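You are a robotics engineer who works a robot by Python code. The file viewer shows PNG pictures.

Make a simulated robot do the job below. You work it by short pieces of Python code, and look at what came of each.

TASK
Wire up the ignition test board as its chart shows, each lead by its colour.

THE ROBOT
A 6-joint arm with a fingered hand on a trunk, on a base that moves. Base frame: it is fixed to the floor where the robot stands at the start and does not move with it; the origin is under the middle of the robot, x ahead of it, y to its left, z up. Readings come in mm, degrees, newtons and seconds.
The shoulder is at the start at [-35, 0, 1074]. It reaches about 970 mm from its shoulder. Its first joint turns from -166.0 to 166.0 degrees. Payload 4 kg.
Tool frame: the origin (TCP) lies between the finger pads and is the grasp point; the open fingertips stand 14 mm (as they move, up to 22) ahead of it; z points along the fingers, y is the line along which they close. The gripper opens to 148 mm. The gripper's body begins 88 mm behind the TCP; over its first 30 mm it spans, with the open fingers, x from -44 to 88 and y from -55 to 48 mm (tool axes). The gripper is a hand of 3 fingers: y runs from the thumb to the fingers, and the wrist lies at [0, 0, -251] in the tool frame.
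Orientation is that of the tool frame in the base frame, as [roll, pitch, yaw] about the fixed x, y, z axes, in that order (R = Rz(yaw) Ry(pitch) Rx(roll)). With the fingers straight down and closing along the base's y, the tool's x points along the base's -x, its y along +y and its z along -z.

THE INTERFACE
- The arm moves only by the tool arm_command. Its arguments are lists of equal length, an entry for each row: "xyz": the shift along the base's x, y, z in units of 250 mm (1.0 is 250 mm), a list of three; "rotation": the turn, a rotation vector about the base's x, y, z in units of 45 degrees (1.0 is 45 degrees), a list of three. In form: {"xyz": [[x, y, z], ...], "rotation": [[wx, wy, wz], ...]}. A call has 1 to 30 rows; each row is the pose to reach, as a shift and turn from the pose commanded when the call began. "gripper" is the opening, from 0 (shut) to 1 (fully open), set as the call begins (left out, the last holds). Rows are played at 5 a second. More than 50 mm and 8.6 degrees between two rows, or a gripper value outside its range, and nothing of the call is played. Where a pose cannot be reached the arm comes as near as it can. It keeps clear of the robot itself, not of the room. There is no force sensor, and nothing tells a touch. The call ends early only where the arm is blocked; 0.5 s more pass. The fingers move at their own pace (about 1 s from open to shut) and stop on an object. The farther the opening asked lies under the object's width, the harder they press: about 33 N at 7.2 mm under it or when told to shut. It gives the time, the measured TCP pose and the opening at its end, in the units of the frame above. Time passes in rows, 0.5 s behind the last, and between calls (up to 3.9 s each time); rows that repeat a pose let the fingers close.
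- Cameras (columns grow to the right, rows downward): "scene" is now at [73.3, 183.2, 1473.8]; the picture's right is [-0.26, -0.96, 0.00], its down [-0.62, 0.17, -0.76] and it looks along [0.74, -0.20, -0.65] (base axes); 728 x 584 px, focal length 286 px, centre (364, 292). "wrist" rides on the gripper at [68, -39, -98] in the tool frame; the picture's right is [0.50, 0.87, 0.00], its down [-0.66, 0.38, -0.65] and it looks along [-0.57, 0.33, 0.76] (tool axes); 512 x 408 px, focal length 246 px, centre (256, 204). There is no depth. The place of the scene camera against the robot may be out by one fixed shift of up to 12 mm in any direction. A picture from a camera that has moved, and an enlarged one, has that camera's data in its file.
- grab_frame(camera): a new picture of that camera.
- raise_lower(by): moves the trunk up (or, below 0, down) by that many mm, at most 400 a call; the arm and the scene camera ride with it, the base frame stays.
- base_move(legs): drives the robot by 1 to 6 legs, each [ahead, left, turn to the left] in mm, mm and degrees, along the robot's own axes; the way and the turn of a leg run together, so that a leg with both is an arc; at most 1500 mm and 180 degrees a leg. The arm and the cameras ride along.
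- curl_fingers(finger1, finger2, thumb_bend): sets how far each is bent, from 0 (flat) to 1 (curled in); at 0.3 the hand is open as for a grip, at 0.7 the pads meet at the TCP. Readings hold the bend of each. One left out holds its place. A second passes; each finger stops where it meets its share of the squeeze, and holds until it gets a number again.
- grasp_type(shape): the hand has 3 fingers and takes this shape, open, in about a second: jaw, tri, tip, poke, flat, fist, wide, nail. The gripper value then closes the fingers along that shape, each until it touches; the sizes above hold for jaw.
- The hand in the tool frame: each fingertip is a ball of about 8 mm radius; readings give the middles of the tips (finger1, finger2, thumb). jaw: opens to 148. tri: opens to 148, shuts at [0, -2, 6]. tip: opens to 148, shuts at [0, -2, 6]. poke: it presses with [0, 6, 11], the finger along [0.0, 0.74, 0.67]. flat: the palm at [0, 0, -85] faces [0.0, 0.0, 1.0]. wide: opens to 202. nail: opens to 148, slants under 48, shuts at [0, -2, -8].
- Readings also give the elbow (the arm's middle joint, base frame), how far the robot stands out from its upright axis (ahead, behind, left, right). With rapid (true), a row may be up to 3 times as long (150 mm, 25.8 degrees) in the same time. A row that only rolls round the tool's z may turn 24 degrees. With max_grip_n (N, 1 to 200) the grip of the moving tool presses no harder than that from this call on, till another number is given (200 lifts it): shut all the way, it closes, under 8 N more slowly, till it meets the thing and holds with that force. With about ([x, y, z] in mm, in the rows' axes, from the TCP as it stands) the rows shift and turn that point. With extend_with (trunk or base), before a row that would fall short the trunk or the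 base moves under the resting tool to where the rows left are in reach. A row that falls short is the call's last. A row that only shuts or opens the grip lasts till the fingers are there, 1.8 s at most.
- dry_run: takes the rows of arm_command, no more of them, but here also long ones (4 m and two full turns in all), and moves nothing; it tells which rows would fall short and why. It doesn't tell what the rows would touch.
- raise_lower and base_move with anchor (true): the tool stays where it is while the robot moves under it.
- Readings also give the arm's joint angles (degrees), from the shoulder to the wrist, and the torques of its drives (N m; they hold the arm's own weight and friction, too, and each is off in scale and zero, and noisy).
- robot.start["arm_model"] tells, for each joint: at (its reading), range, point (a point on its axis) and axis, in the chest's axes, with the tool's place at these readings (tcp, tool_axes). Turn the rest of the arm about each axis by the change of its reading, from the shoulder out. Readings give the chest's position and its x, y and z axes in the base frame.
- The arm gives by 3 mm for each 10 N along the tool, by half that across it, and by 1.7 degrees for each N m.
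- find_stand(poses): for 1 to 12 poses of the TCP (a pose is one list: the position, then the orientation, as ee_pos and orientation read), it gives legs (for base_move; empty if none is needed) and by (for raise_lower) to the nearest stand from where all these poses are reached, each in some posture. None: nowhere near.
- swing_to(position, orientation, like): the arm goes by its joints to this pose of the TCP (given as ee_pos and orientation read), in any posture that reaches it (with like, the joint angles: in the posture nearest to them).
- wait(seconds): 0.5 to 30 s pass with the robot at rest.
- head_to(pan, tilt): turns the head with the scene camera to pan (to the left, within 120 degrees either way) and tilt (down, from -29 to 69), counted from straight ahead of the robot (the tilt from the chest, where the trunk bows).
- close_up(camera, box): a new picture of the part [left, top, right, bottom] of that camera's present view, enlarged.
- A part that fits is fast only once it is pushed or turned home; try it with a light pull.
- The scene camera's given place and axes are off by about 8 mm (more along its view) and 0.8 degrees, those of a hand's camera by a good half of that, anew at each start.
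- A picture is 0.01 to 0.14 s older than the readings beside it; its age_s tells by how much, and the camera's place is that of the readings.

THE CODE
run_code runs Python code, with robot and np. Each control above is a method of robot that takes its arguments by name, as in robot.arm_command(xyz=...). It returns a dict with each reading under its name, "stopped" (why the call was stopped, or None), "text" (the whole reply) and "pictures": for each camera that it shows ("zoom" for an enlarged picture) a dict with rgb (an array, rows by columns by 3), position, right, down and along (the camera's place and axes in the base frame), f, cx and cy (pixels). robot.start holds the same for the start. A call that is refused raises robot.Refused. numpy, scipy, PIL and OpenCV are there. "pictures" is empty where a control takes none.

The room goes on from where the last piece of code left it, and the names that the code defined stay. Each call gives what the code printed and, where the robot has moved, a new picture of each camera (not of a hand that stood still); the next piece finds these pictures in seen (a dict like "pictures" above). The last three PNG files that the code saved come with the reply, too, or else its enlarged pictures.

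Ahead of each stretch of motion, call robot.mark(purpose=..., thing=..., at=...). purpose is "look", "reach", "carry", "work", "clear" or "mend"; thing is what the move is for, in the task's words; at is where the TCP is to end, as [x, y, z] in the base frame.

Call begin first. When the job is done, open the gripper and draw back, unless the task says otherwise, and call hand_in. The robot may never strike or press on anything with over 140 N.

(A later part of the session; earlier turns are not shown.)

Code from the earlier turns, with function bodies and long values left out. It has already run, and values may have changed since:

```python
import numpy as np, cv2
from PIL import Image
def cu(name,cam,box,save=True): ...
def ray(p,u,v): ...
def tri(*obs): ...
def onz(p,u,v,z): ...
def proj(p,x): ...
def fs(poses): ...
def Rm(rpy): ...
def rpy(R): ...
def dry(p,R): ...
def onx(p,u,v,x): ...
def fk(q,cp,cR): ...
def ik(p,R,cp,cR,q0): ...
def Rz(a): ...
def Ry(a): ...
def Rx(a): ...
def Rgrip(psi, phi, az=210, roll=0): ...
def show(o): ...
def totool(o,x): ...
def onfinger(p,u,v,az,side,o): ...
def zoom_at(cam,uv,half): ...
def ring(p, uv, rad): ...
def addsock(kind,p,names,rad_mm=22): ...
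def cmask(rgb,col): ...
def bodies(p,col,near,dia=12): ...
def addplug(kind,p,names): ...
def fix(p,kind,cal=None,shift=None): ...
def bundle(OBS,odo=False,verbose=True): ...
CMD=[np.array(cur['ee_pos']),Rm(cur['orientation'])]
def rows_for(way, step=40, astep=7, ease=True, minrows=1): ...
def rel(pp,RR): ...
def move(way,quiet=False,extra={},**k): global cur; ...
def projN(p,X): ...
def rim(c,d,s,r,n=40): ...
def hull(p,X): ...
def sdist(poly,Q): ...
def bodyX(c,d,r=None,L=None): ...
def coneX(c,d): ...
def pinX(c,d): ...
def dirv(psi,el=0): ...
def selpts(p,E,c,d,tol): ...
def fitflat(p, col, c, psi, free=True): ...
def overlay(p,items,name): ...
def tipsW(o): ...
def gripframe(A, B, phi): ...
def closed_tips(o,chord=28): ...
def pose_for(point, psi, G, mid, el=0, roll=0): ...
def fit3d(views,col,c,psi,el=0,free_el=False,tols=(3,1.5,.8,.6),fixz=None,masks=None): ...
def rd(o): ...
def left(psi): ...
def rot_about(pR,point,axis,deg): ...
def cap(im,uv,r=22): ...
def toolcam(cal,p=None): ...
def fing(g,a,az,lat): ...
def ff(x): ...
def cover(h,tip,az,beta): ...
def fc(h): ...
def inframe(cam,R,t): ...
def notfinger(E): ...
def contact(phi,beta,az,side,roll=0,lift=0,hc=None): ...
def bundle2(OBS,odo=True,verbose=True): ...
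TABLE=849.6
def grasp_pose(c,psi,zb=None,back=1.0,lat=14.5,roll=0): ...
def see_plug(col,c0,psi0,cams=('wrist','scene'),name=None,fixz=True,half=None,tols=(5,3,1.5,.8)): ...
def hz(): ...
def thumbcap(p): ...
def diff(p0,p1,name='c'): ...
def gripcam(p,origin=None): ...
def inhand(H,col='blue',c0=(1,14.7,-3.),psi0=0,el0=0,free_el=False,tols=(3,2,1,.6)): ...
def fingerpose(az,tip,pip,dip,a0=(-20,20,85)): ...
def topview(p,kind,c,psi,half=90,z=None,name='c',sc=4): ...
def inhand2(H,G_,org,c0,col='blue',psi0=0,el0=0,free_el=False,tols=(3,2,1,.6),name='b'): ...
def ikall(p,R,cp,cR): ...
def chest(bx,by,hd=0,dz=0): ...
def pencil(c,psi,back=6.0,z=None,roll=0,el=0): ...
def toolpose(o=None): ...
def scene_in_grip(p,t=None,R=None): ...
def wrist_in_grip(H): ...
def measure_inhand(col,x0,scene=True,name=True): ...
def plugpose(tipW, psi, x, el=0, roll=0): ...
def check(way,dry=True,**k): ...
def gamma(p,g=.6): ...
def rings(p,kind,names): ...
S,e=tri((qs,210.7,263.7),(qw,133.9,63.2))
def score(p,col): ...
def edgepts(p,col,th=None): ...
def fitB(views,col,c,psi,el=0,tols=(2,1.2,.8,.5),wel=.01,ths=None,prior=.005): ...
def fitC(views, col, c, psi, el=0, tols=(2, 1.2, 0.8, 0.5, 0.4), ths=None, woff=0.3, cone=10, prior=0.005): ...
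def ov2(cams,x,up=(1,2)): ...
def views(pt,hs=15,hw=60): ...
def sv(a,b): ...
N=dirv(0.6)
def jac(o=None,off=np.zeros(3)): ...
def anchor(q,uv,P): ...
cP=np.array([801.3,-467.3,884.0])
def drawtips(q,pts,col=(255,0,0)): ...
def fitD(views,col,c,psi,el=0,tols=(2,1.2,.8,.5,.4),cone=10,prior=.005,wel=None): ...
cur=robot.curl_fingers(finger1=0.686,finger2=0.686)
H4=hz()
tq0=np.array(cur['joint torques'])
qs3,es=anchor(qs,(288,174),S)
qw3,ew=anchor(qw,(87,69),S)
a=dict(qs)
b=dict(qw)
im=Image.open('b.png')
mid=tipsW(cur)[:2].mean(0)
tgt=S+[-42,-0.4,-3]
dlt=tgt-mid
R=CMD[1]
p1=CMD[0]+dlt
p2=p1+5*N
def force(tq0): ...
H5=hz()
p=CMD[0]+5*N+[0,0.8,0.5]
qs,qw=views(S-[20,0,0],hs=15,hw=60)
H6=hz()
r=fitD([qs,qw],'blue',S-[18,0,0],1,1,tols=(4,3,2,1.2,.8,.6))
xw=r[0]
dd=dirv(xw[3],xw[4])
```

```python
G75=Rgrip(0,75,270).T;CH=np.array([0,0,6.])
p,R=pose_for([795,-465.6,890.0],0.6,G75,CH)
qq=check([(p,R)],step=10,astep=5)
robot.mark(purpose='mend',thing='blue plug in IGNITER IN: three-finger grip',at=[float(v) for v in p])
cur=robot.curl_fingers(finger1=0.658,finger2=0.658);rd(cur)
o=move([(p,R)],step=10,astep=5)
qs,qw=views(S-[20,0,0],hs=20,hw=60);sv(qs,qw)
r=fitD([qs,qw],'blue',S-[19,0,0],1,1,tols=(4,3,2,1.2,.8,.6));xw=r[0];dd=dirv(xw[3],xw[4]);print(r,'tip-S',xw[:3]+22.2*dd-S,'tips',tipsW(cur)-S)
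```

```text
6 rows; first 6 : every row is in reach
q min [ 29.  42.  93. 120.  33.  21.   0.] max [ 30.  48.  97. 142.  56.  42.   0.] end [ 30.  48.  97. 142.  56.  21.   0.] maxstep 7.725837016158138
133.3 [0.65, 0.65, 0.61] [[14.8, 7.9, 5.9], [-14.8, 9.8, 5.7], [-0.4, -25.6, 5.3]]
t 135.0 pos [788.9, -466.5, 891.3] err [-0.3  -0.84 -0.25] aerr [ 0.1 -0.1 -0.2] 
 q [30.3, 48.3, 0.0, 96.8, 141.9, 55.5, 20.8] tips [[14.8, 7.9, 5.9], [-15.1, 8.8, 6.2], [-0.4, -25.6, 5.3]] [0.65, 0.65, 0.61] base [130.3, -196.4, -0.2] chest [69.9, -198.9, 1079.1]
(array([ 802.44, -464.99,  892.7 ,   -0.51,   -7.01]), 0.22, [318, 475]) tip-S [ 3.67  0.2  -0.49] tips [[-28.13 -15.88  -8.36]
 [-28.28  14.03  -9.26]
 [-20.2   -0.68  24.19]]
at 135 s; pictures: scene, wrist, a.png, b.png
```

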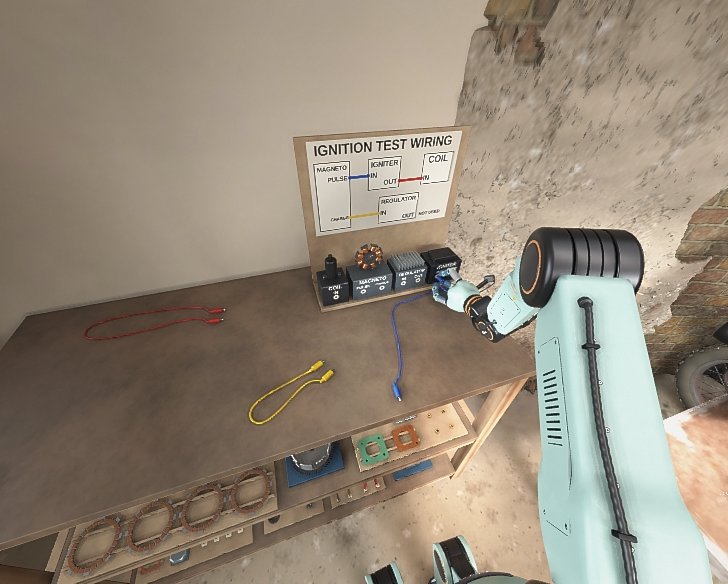

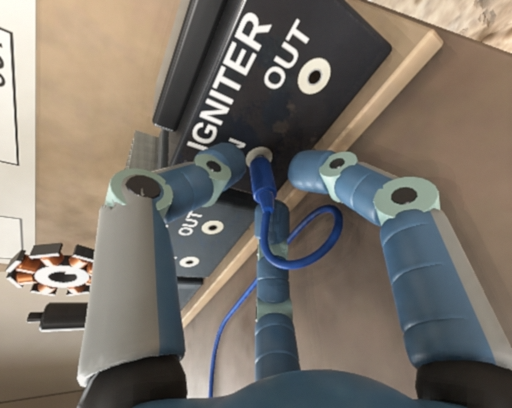

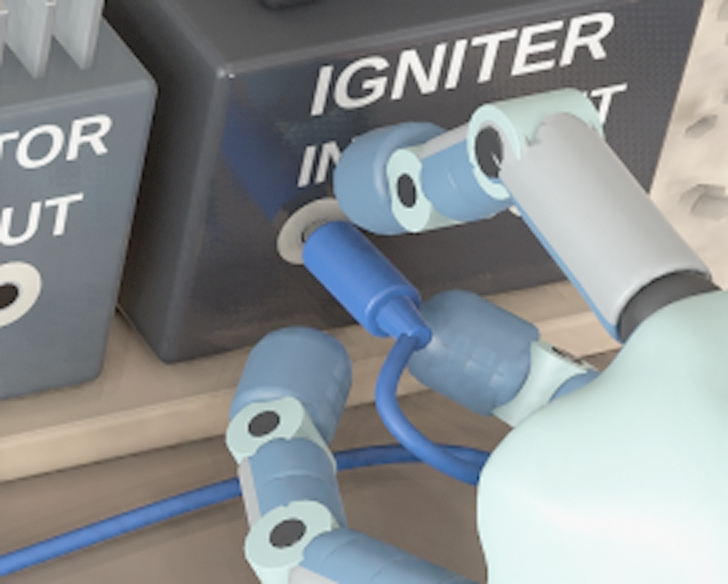

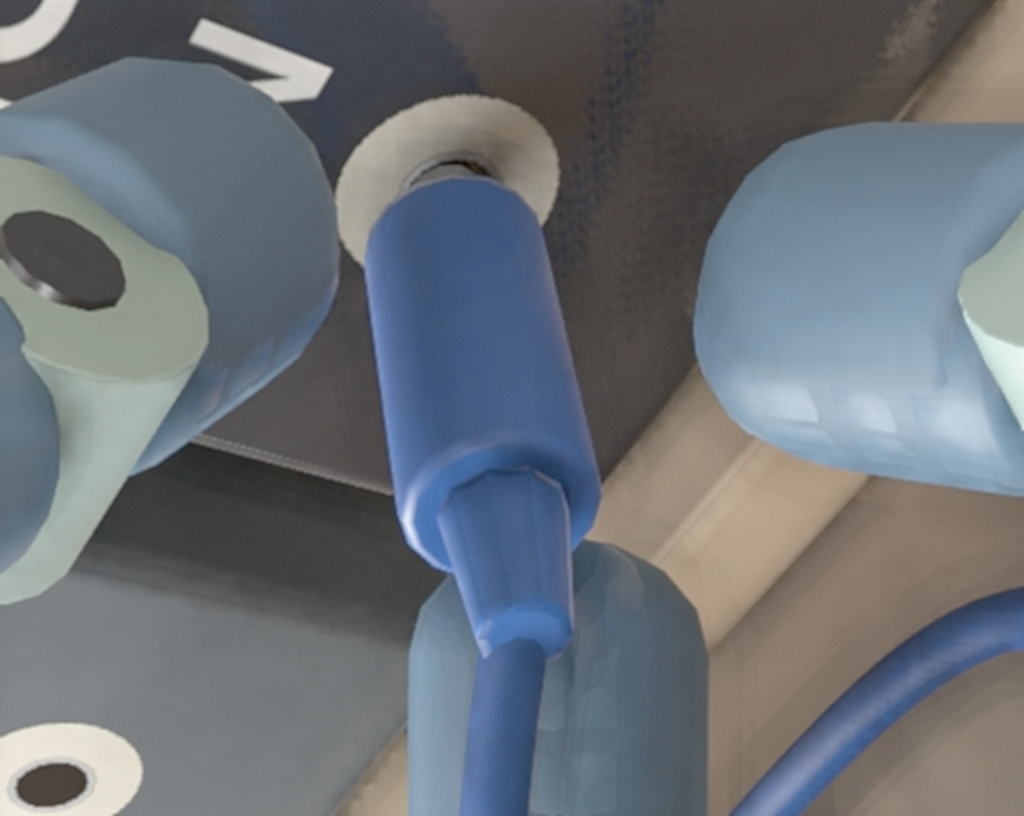

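```python
tq0=np.array(cur['joint torques']);H7=hz()
cur=robot.curl_fingers(finger1=0.695,finger2=0.695,thumb_bend=0.70);rd(cur);print(force(tq0),cur['ee_pos'])
qs,qw=views(S-[20,0,0],hs=20,hw=60);sv(qs,qw);H8=hz()
def pose_now(col,S_,c0=None,ps=0.6,el=0):
    r=fitD([qs,qw],col,S_-[19,0,0] if c0 is None else c0,ps,el,tols=(4,3,2,1.2,.8,.6));xw=r[0];dd=dirv(xw[3],xw[4]);print(r,'tip-S',xw[:3]+22.2*dd-S_,'\ntips',tipsW(cur)-S_);return xw
xw=pose_now('blue',S)
```

```text
136.2 [0.68, 0.69, 0.72] [[10.7, 4.3, 6.6], [-11.3, 2.9, 6.2], [0.9, -3.0, 3.7]]
[-0.6  0.4  0.5] [788.7, -466.4, 891.3]
(array([ 804.49, -467.44,  889.77,    8.96,   18.86]), 0.29, [70, 98]) tip-S [4.43 1.21 6.46] 
tips [[-26.74 -11.66  -5.06]
 [-26.96  10.34  -3.56]
 [-27.75  -1.88   2.76]]
at 136 s; pictures: scene, wrist, a.png, b.png
```

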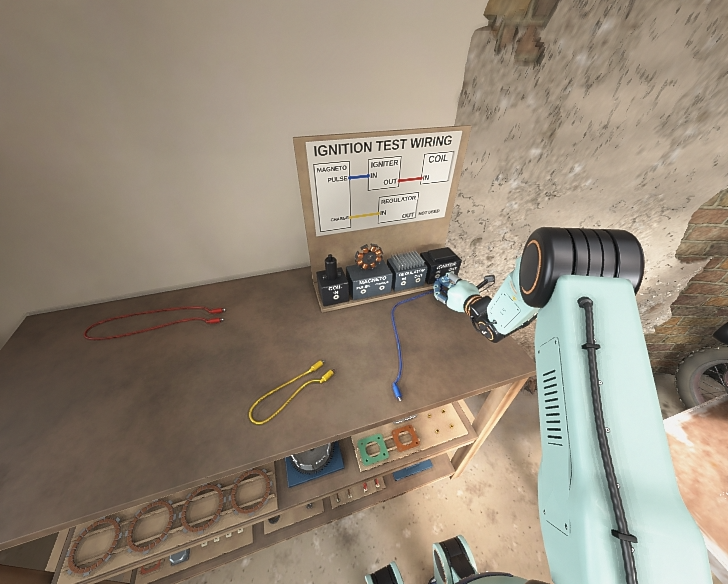

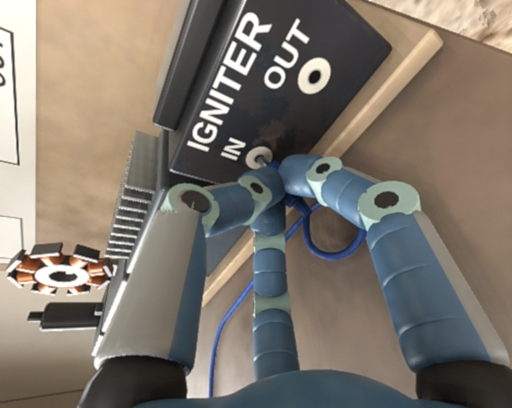

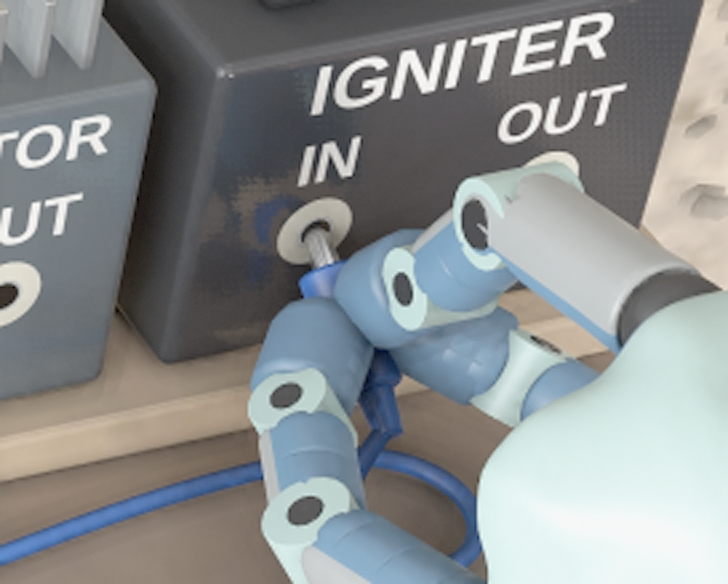

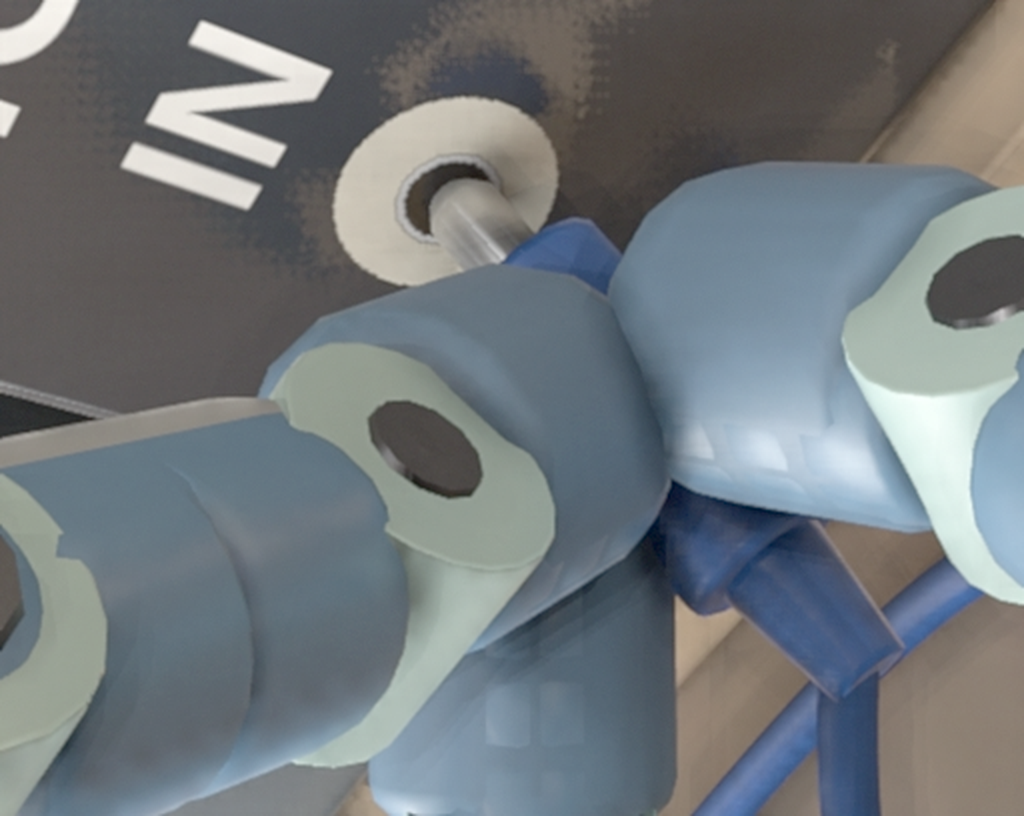

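```python
print(tri((qs,315,231),(qw,223,97)))
E_,e=tri((qs,390,432),(qw,433,337));print('cone end',E_-S,e)
F_,e=tri((qs,326,270),(qw,262,135));print('front',F_-S,e)
d=(F_-E_)/np.linalg.norm(F_-E_);print(d,np.linalg.norm(F_-E_),np.degrees(np.arcsin(d[2])),np.degrees(np.arctan2(d[1],d[0])))
xw=pose_now('blue',S,E_+23*d,np.degrees(np.arctan2(d[1],d[0])),np.degrees(np.arcsin(d[2])))
ov2([qs,qw],xw);print(cur['joint torques'],tq0)
```

```text
(array([ 822.1 , -466.25,  890.02]), [0.5, 0.5])
cone end [-38.05  -0.82 -22.26] [0.1, 0.1]
front [-5.12 -0.87 -5.49] [0.6, 0.6]
[ 0.89 -0.    0.45] 36.95205820686343 26.991348253448674 -0.08140586789159124
(array([ 803.38, -466.09,  878.45,    0.52,   27.47]), 0.29, [200, 244]) tip-S [ 2.27 -0.53 -1.8 ] 
tips [[-26.74 -11.66  -5.06]
 [-26.96  10.34  -3.56]
 [-27.75  -1.88   2.76]]
[2.35, -28.65, 0.54, -4.32, 0.27, 0.79, -0.11] [  2.64 -27.68   0.35  -4.61   0.16   0.76  -0.02]
at 136 s; pictures: a.png, b.png
```

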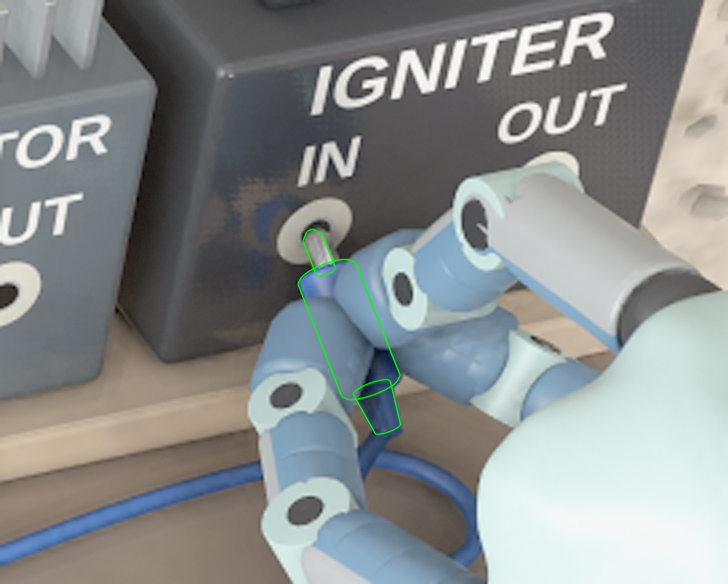

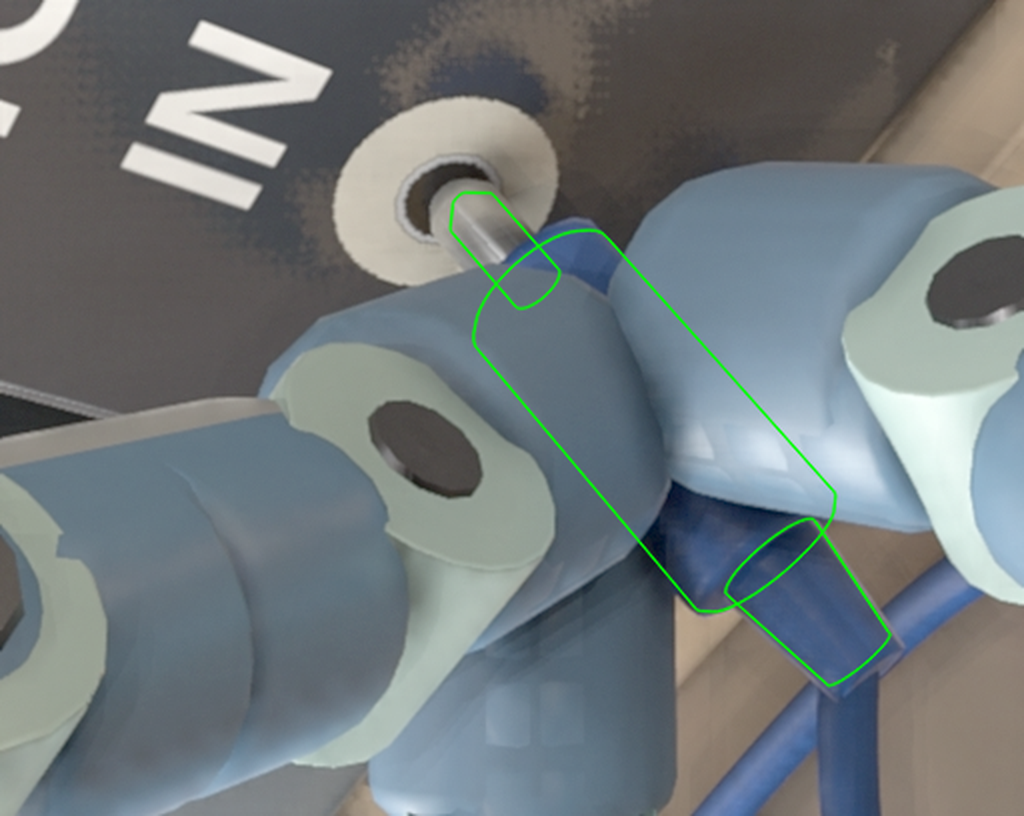

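```python
robot.mark(purpose='mend',thing='blue plug in IGNITER IN: lift it level',at=[790.,-466.,882.])
cur=robot.curl_fingers(finger1=0.64,finger2=0.64,thumb_bend=0.61);rd(cur)
qs,qw=views(S-[20,0,8],hs=20,hw=60);sv(qs,qw)
xw=pose_now('blue',S,xw[:3],xw[3],xw[4])
```

```text
137.1 [0.64, 0.64, 0.62] [[16.0, 9.4, 6.1], [-16.0, 10.2, 6.3], [-0.1, -23.8, 5.7]]
(array([ 801.36, -466.55,  881.51,    3.13,   22.72]), 0.27, [391, 528]) tip-S [ 1.01 -0.05 -0.4 ] 
tips [[-28.42 -16.97  -9.97]
 [-28.65  15.03 -10.73]
 [-20.38  -0.87  22.25]]
at 137 s; pictures: scene, wrist, a.png, b.png
```

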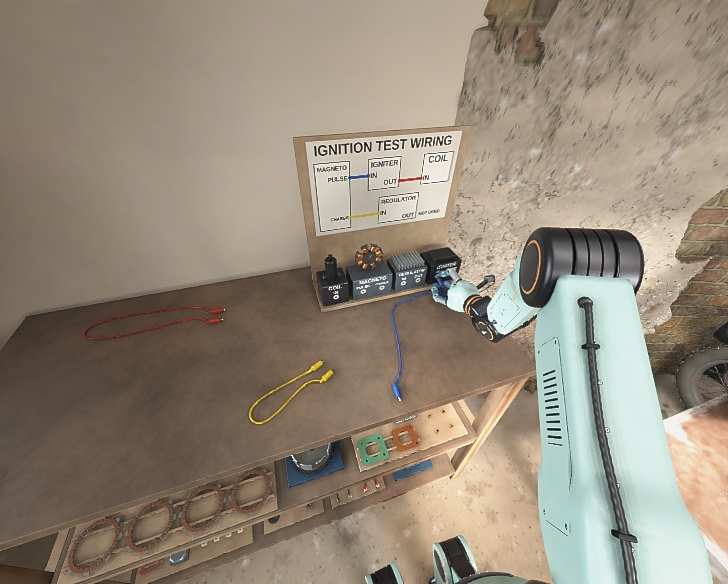

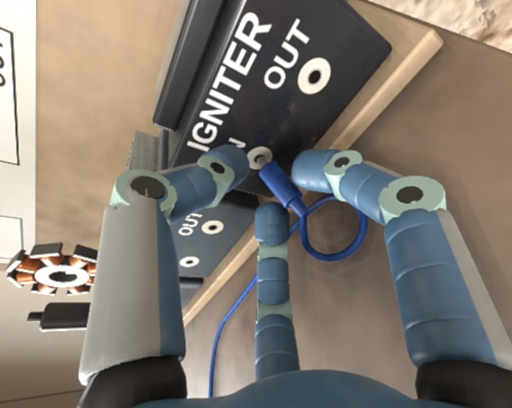

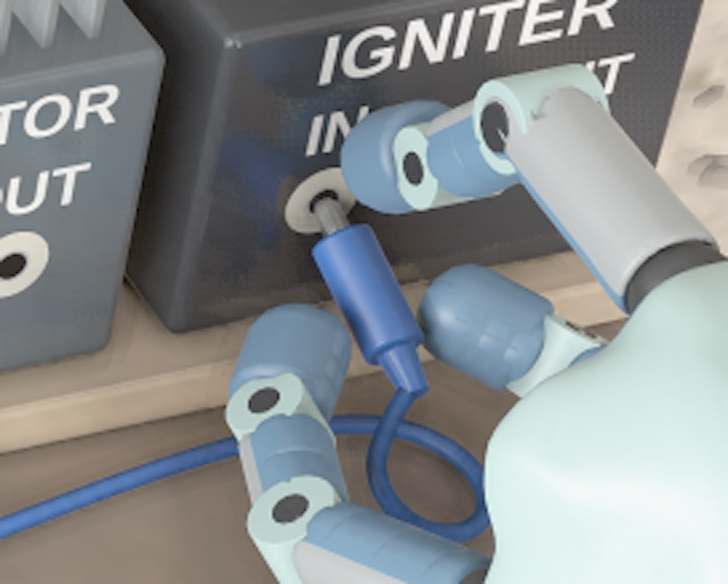

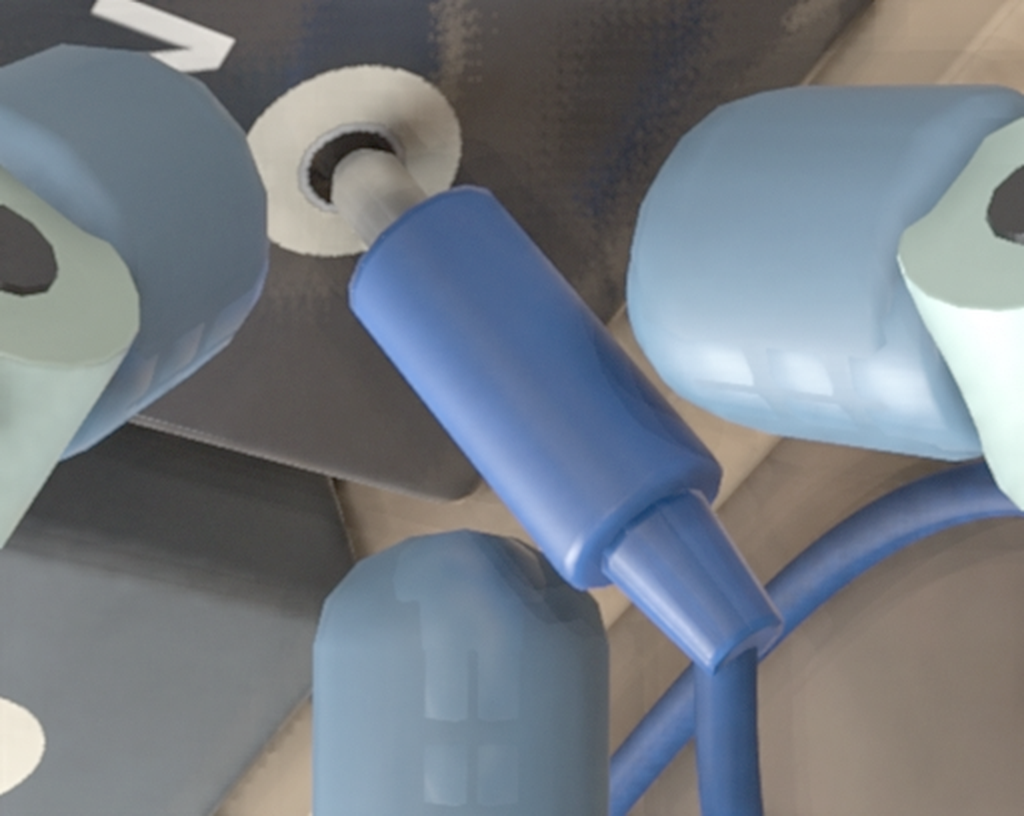

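```python
t,R_=toolpose()
def onplane(q,u,v,P0,n):
    o,d=ray(q,u,v);return o+d*((P0-o)@n)/(d@n)
for nm,uv,w in (('thumb DIP',(413,167),9),('thumb PIP',(497,126),11)):
    X=onplane(qs,*uv,t-w*R_[:,0],R_[:,0]);print(nm,R_.T@(X-t))
n2=R_@np.array([-.5,-.866,0])
for nm,uv,w in (('f2 DIP',(263,400),9),('f2 PIP',(290,509),11)):
    X=onplane(qs,*uv,t+w*n2,n2)-w*n2;L=R_.T@(X-t);print(nm,L,np.hypot(L[0],L[1]),'above bench',X[2]-TABLE)
```

```text
thumb DIP [ -9.   -34.54 -13.56]
thumb PIP [-11.   -55.   -43.29]
f2 DIP [-32.13  18.55 -10.12] 37.0956239765103 above bench 26.33421647322666
f2 PIP [-43.83  25.3  -43.07] 50.605601868861434 above bench 28.29775569262449
at 137 s; pictures: none, as the robot has not moved
```

```python
G68=Rgrip(0,68,270).T;FM=np.array([0,6.5,6.])
p,R=pose_for([795.6,-466.4,873.3],0.6,G68,FM)
o=move([(p,R)],step=8,astep=5)
cur=robot.curl_fingers(finger1=0.672,finger2=0.672);rd(cur)
qs,qw=views(S-[20,0,8],hs=20,hw=60);sv(qs,qw)
xw=pose_now('blue',S,xw[:3],xw[3],xw[4])
```

```text
t 138.0 pos [792.8, -467.3, 881.1] err [ 0.33 -0.87 -0.47] aerr [ 0.  -0.2 -0. ] 
 q [29.8, 46.9, 0.0, 95.1, 137.4, 46.7, 25.1] tips [[16.7, 9.4, 6.1], [-16.0, 10.2, 6.3], [-0.1, -23.8, 5.7]] [0.64, 0.64, 0.62] base [130.3, -196.5, -0.2] chest [69.9, -199.0, 1079.1]
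138.9 [0.67, 0.67, 0.62] [[12.2, 7.0, 5.8], [-11.3, 7.6, 6.4], [-0.1, -23.8, 5.7]]
(array([ 800.57, -465.99,  881.92,    3.22,   21.92]), 0.26, [347, 564]) tip-S [ 0.32  0.55 -0.27] 
tips [[-24.99 -13.99 -18.24]
 [-24.9    9.51 -19.02]
 [-13.78  -1.57  10.4 ]]
at 139 s; pictures: scene, wrist, a.png, b.png
```

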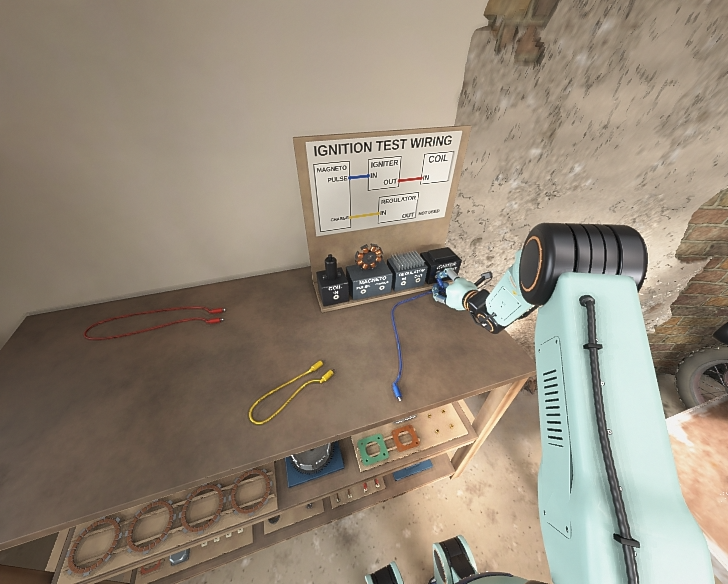

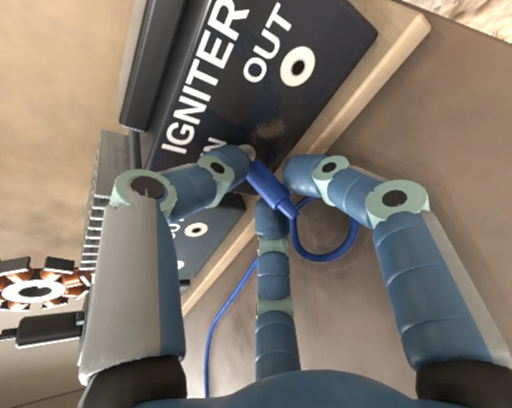

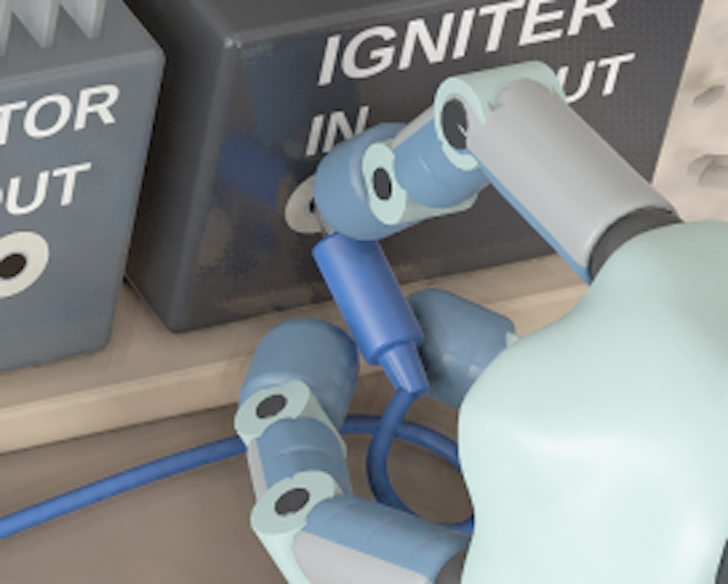

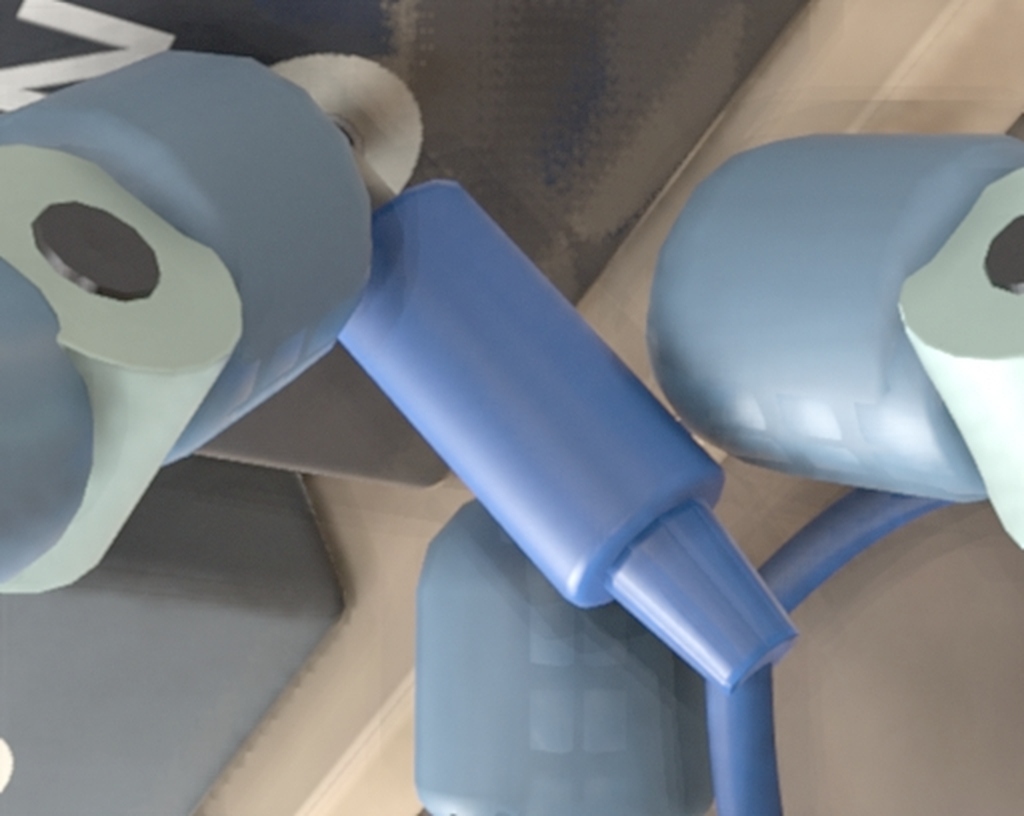

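```python
p,R=pose_for([S[0]-25.5,-465.2,890.6],0.6,G75,CH)
robot.mark(purpose='mend',thing='blue plug in IGNITER IN: lift it level',at=[float(v) for v in p])
o=move([(p,R)],step=5,astep=4)
qs,qw=views(S-[20,0,0],hs=20,hw=60);sv(qs,qw)
xw=pose_now('blue',S)
```

```text
t 140.1 pos [788.9, -465.8, 890.9] err [-0.61 -0.54 -1.25] aerr [ 0.4  0.  -0.2] 
 q [30.2, 48.2, 0.0, 96.8, 141.8, 55.5, 21.1] tips [[12.2, 7.0, 5.8], [-11.3, 7.6, 6.4], [-0.1, -23.8, 5.7]] [0.67, 0.67, 0.62] base [130.3, -196.4, -0.2] chest [69.9, -199.0, 1079.1]
(array([ 796.58, -464.58,  889.96,   13.68,   11.13]), 0.26, [319, 403]) tip-S [-3.06  5.95  3.76] 
tips [[-28.03 -12.53  -7.93]
 [-27.77  10.97  -8.5 ]
 [-20.24  -0.39  21.93]]
at 140 s; pictures: scene, wrist, a.png, b.png
```

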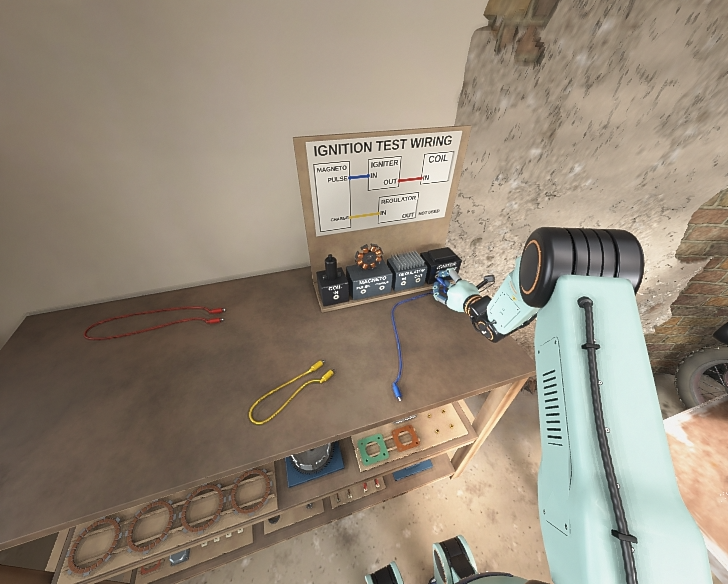

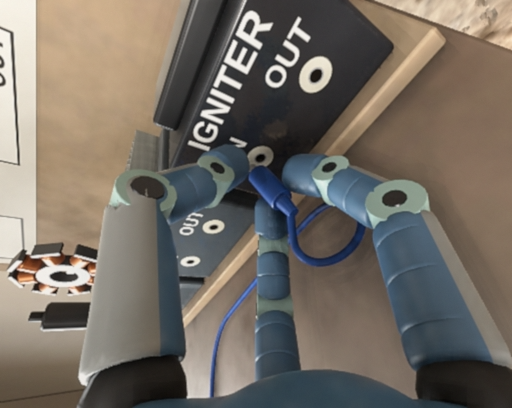

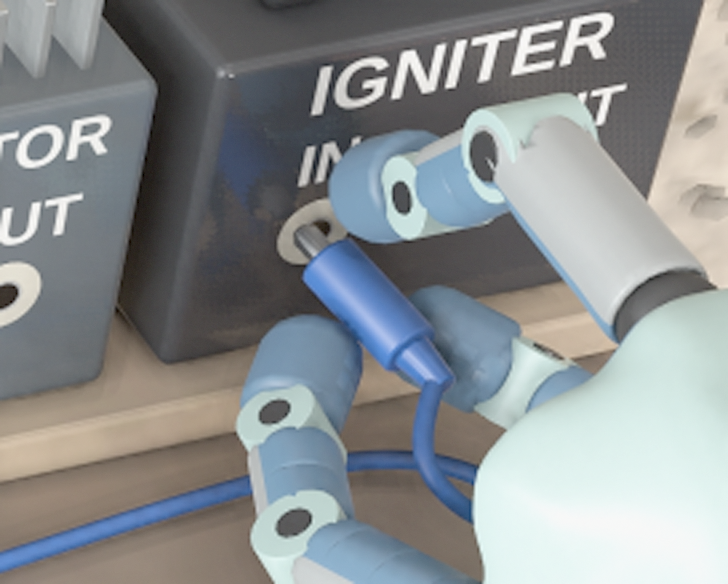

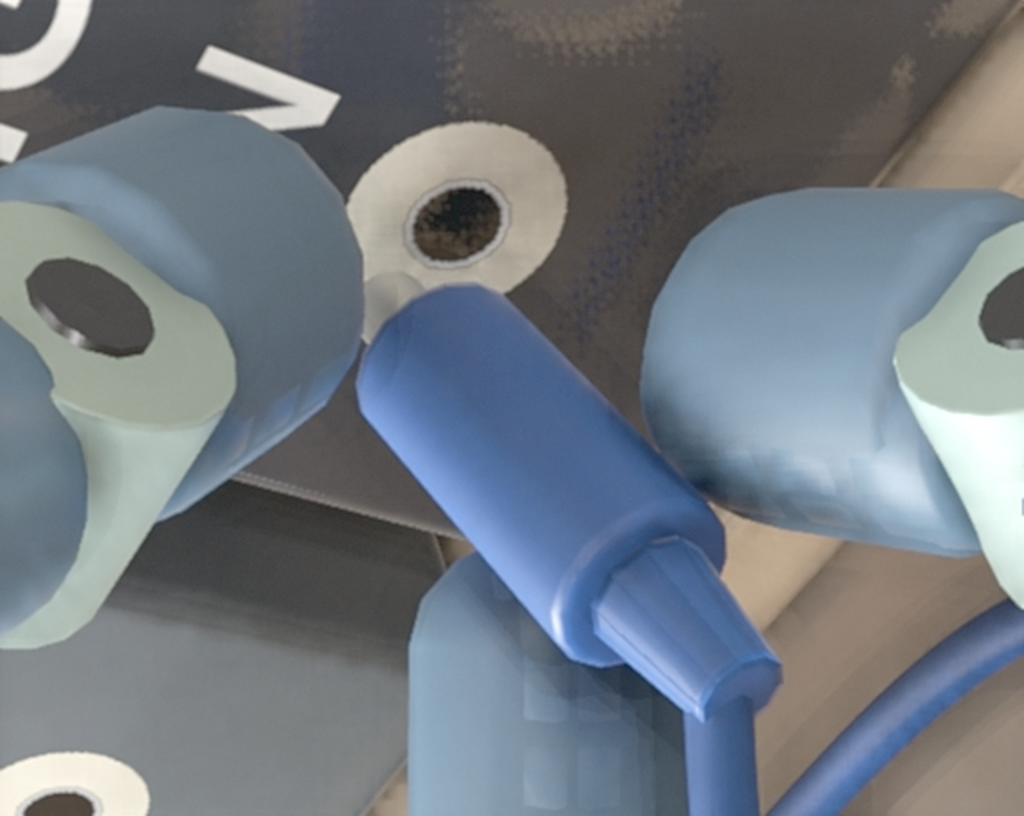

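```python
robot.mark(purpose='mend',thing='blue plug: three-finger grip',at=[float(v) for v in CMD[0]])
cur=robot.curl_fingers(thumb_bend=0.672);rd(cur)
qs,qw=views(S-[20,0,0],hs=20,hw=60);sv(qs,qw)
xw=pose_now('blue',S,xw[:3],5,-3)
```

```text
141.4 [0.67, 0.67, 0.66] [[12.2, 7.0, 5.8], [-11.2, 7.2, 6.5], [0.1, -12.3, 4.7]]
(array([ 794.82, -466.8 ,  889.29,   14.27,   -4.72]), 0.24, [191, 357]) tip-S [-4.55  4.04 -3.02] 
tips [[-27.83 -12.53  -7.63]
 [-27.37  10.87  -7.84]
 [-23.98  -0.54  11.38]]
at 142 s; pictures: scene, wrist, a.png, b.png
```

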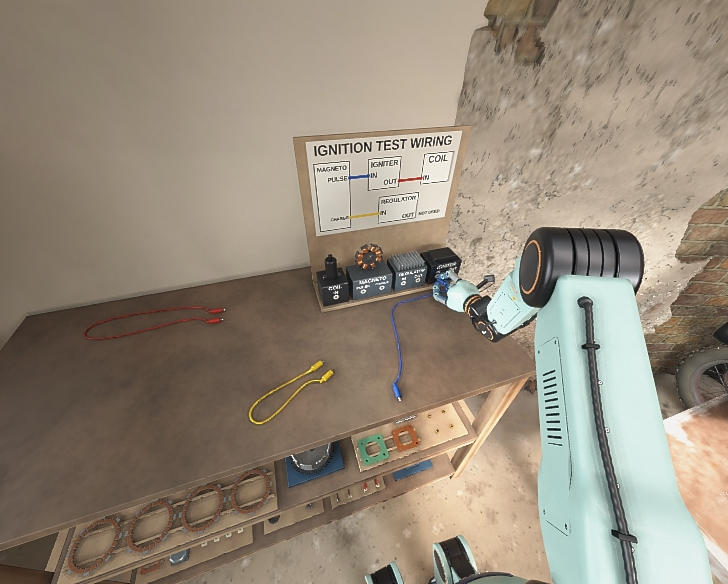

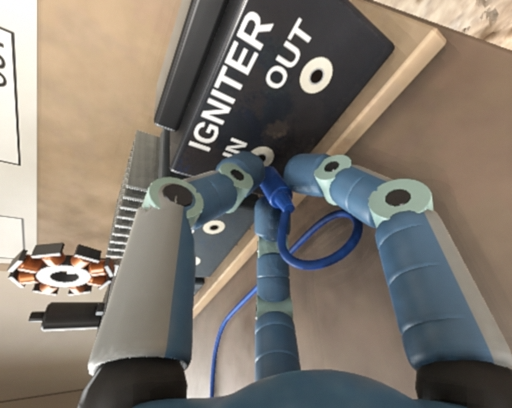

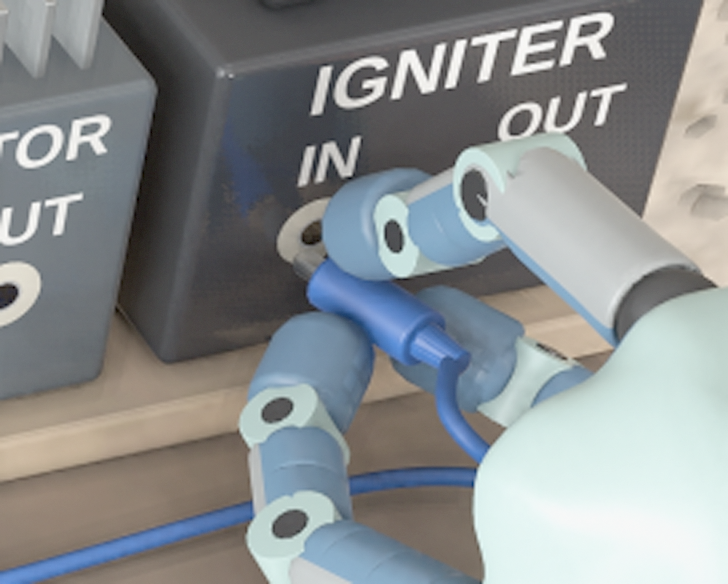

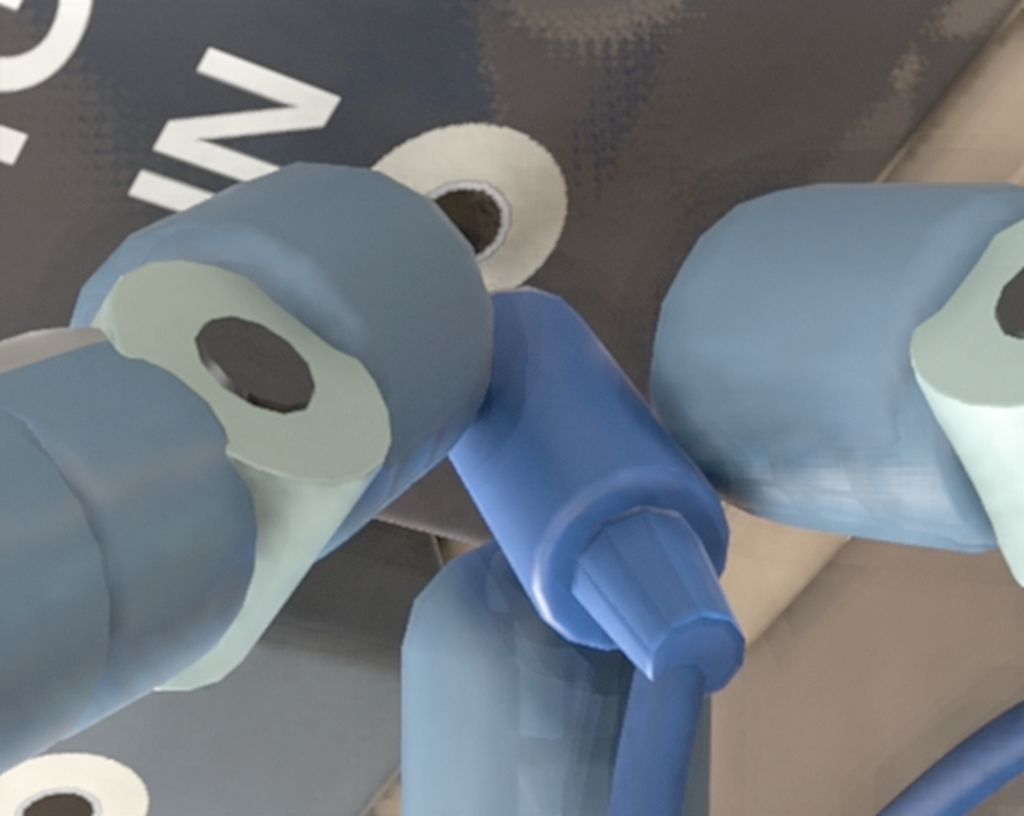

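```python
H9=hz()
cur=robot.curl_fingers(finger1=0.684,finger2=0.684,thumb_bend=0.678);rd(cur)
qs,qw=views(S-[20,0,0],hs=20,hw=60);sv(qs,qw);H10=hz();diff(H9,H10)
xw=pose_now('blue',S,xw[:3],xw[3],xw[4])
```

```text
142.8 [0.69, 0.69, 0.68] [[11.2, 7.4, 2.9], [-9.8, 6.2, 4.2], [0.1, -13.2, 5.6]]
(array([ 795.27, -466.44,  889.39,    4.86,  -18.03]), 0.33, [149, 336]) tip-S [-4.5   0.74 -7.96] 
tips [[-30.74 -11.56  -7.26]
 [-29.32   9.45  -6.29]
 [-22.88  -0.54  12.01]]
at 143 s; pictures: scene, wrist, a.png, b.png, c.png
```

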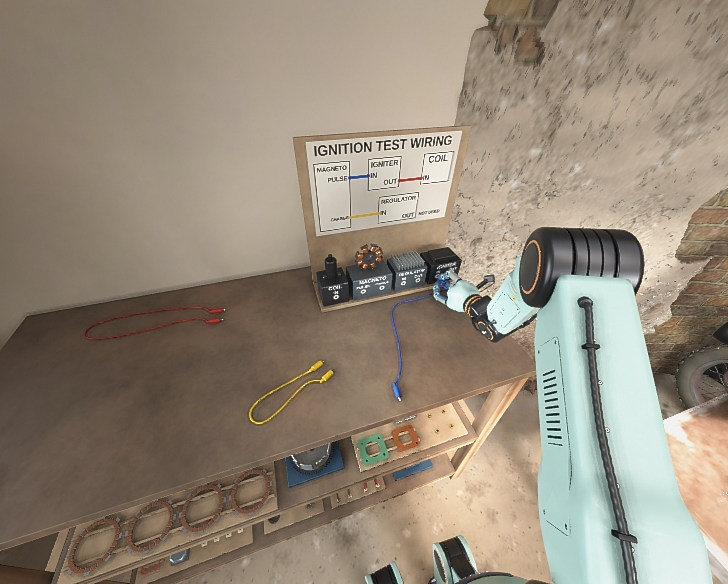

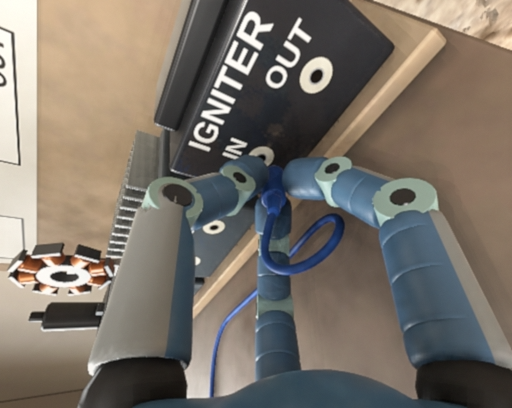

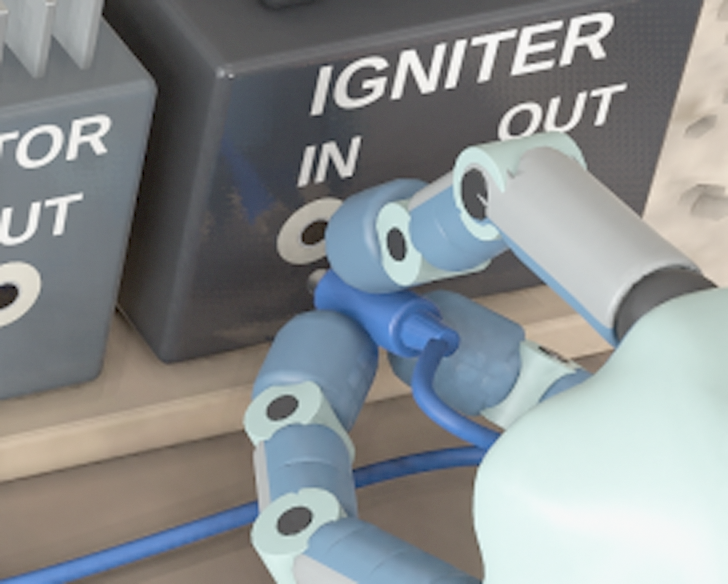

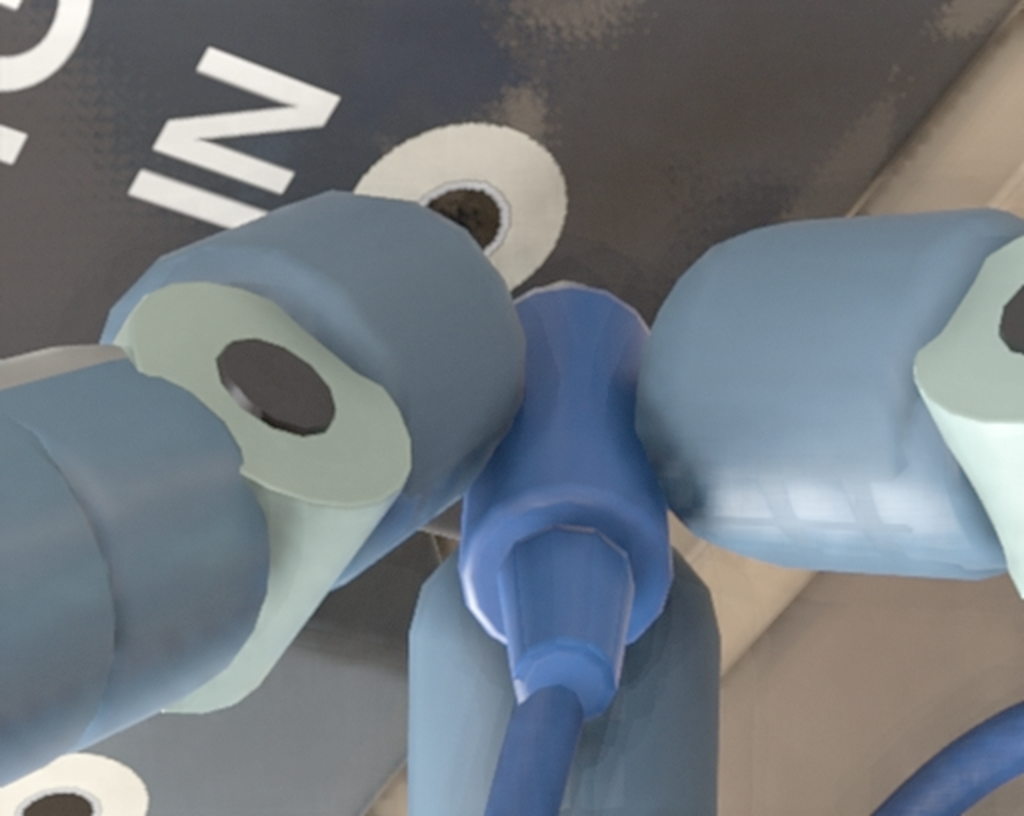

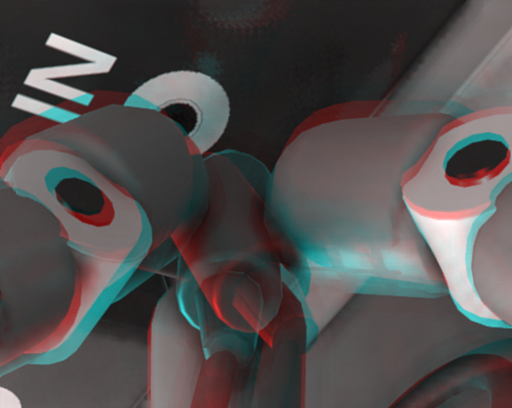

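```python
for el in (-14,-18,-22):
    r=fitD([qs,qw],'blue',xw[:3],xw[3],el,tols=(2,1.2,.8,.6),cone=10.3);x_=r[0];print(r,x_[:3]+22.2*dirv(x_[3],x_[4])-S)
xw=r[0];ov2([qs,qw],xw)
E_,e=tri((qs,452,341),(qw,283,340));print('cone end',E_-S,e, xw[:3]-23.3*dirv(xw[3],xw[4])-S)
T_=xw[:3]+22.2*dirv(xw[3],xw[4])
pR=rot_about((CMD[0],CMD[1]),T_,[0,0,1],0.6-xw[3]);pR=rot_about(pR,T_,[0,1,0],-7)
pR=(pR[0]+S-[2.5,0,0]-T_,pR[1]);qq=check([pR],step=5,astep=4);print(pR[0]+pR[1]@[0,0,-251]-[0,0,TABLE])
```

```text
(array([ 795.53, -466.36,  889.3 ,    5.28,  -18.33]), 0.32, [164, 323]) [-4.29  0.96 -8.17]
(array([ 795.53, -466.36,  889.3 ,    5.28,  -18.33]), 0.32, [164, 323]) [-4.29  0.96 -8.17]
(array([ 795.89, -466.21,  889.09,    6.18,  -18.97]), 0.31, [188, 305]) [-4.05  1.44 -8.62]
cone end [-47.15  -3.     7.25] [0.8, 0.8] [-46.83  -3.2    6.18]
4 rows; first 4 : every row is in reach
q min [ 28.  48.  97. 144.  57.  14.   0.] max [ 30.  50.  99. 154.  63.  19.   0.] end [ 28.  50.  99. 154.  63.  14.   0.] maxstep 4.779814012147767
[ 542.36 -442.98   82.82]
at 143 s; pictures: scene, wrist, a.png, b.png
```

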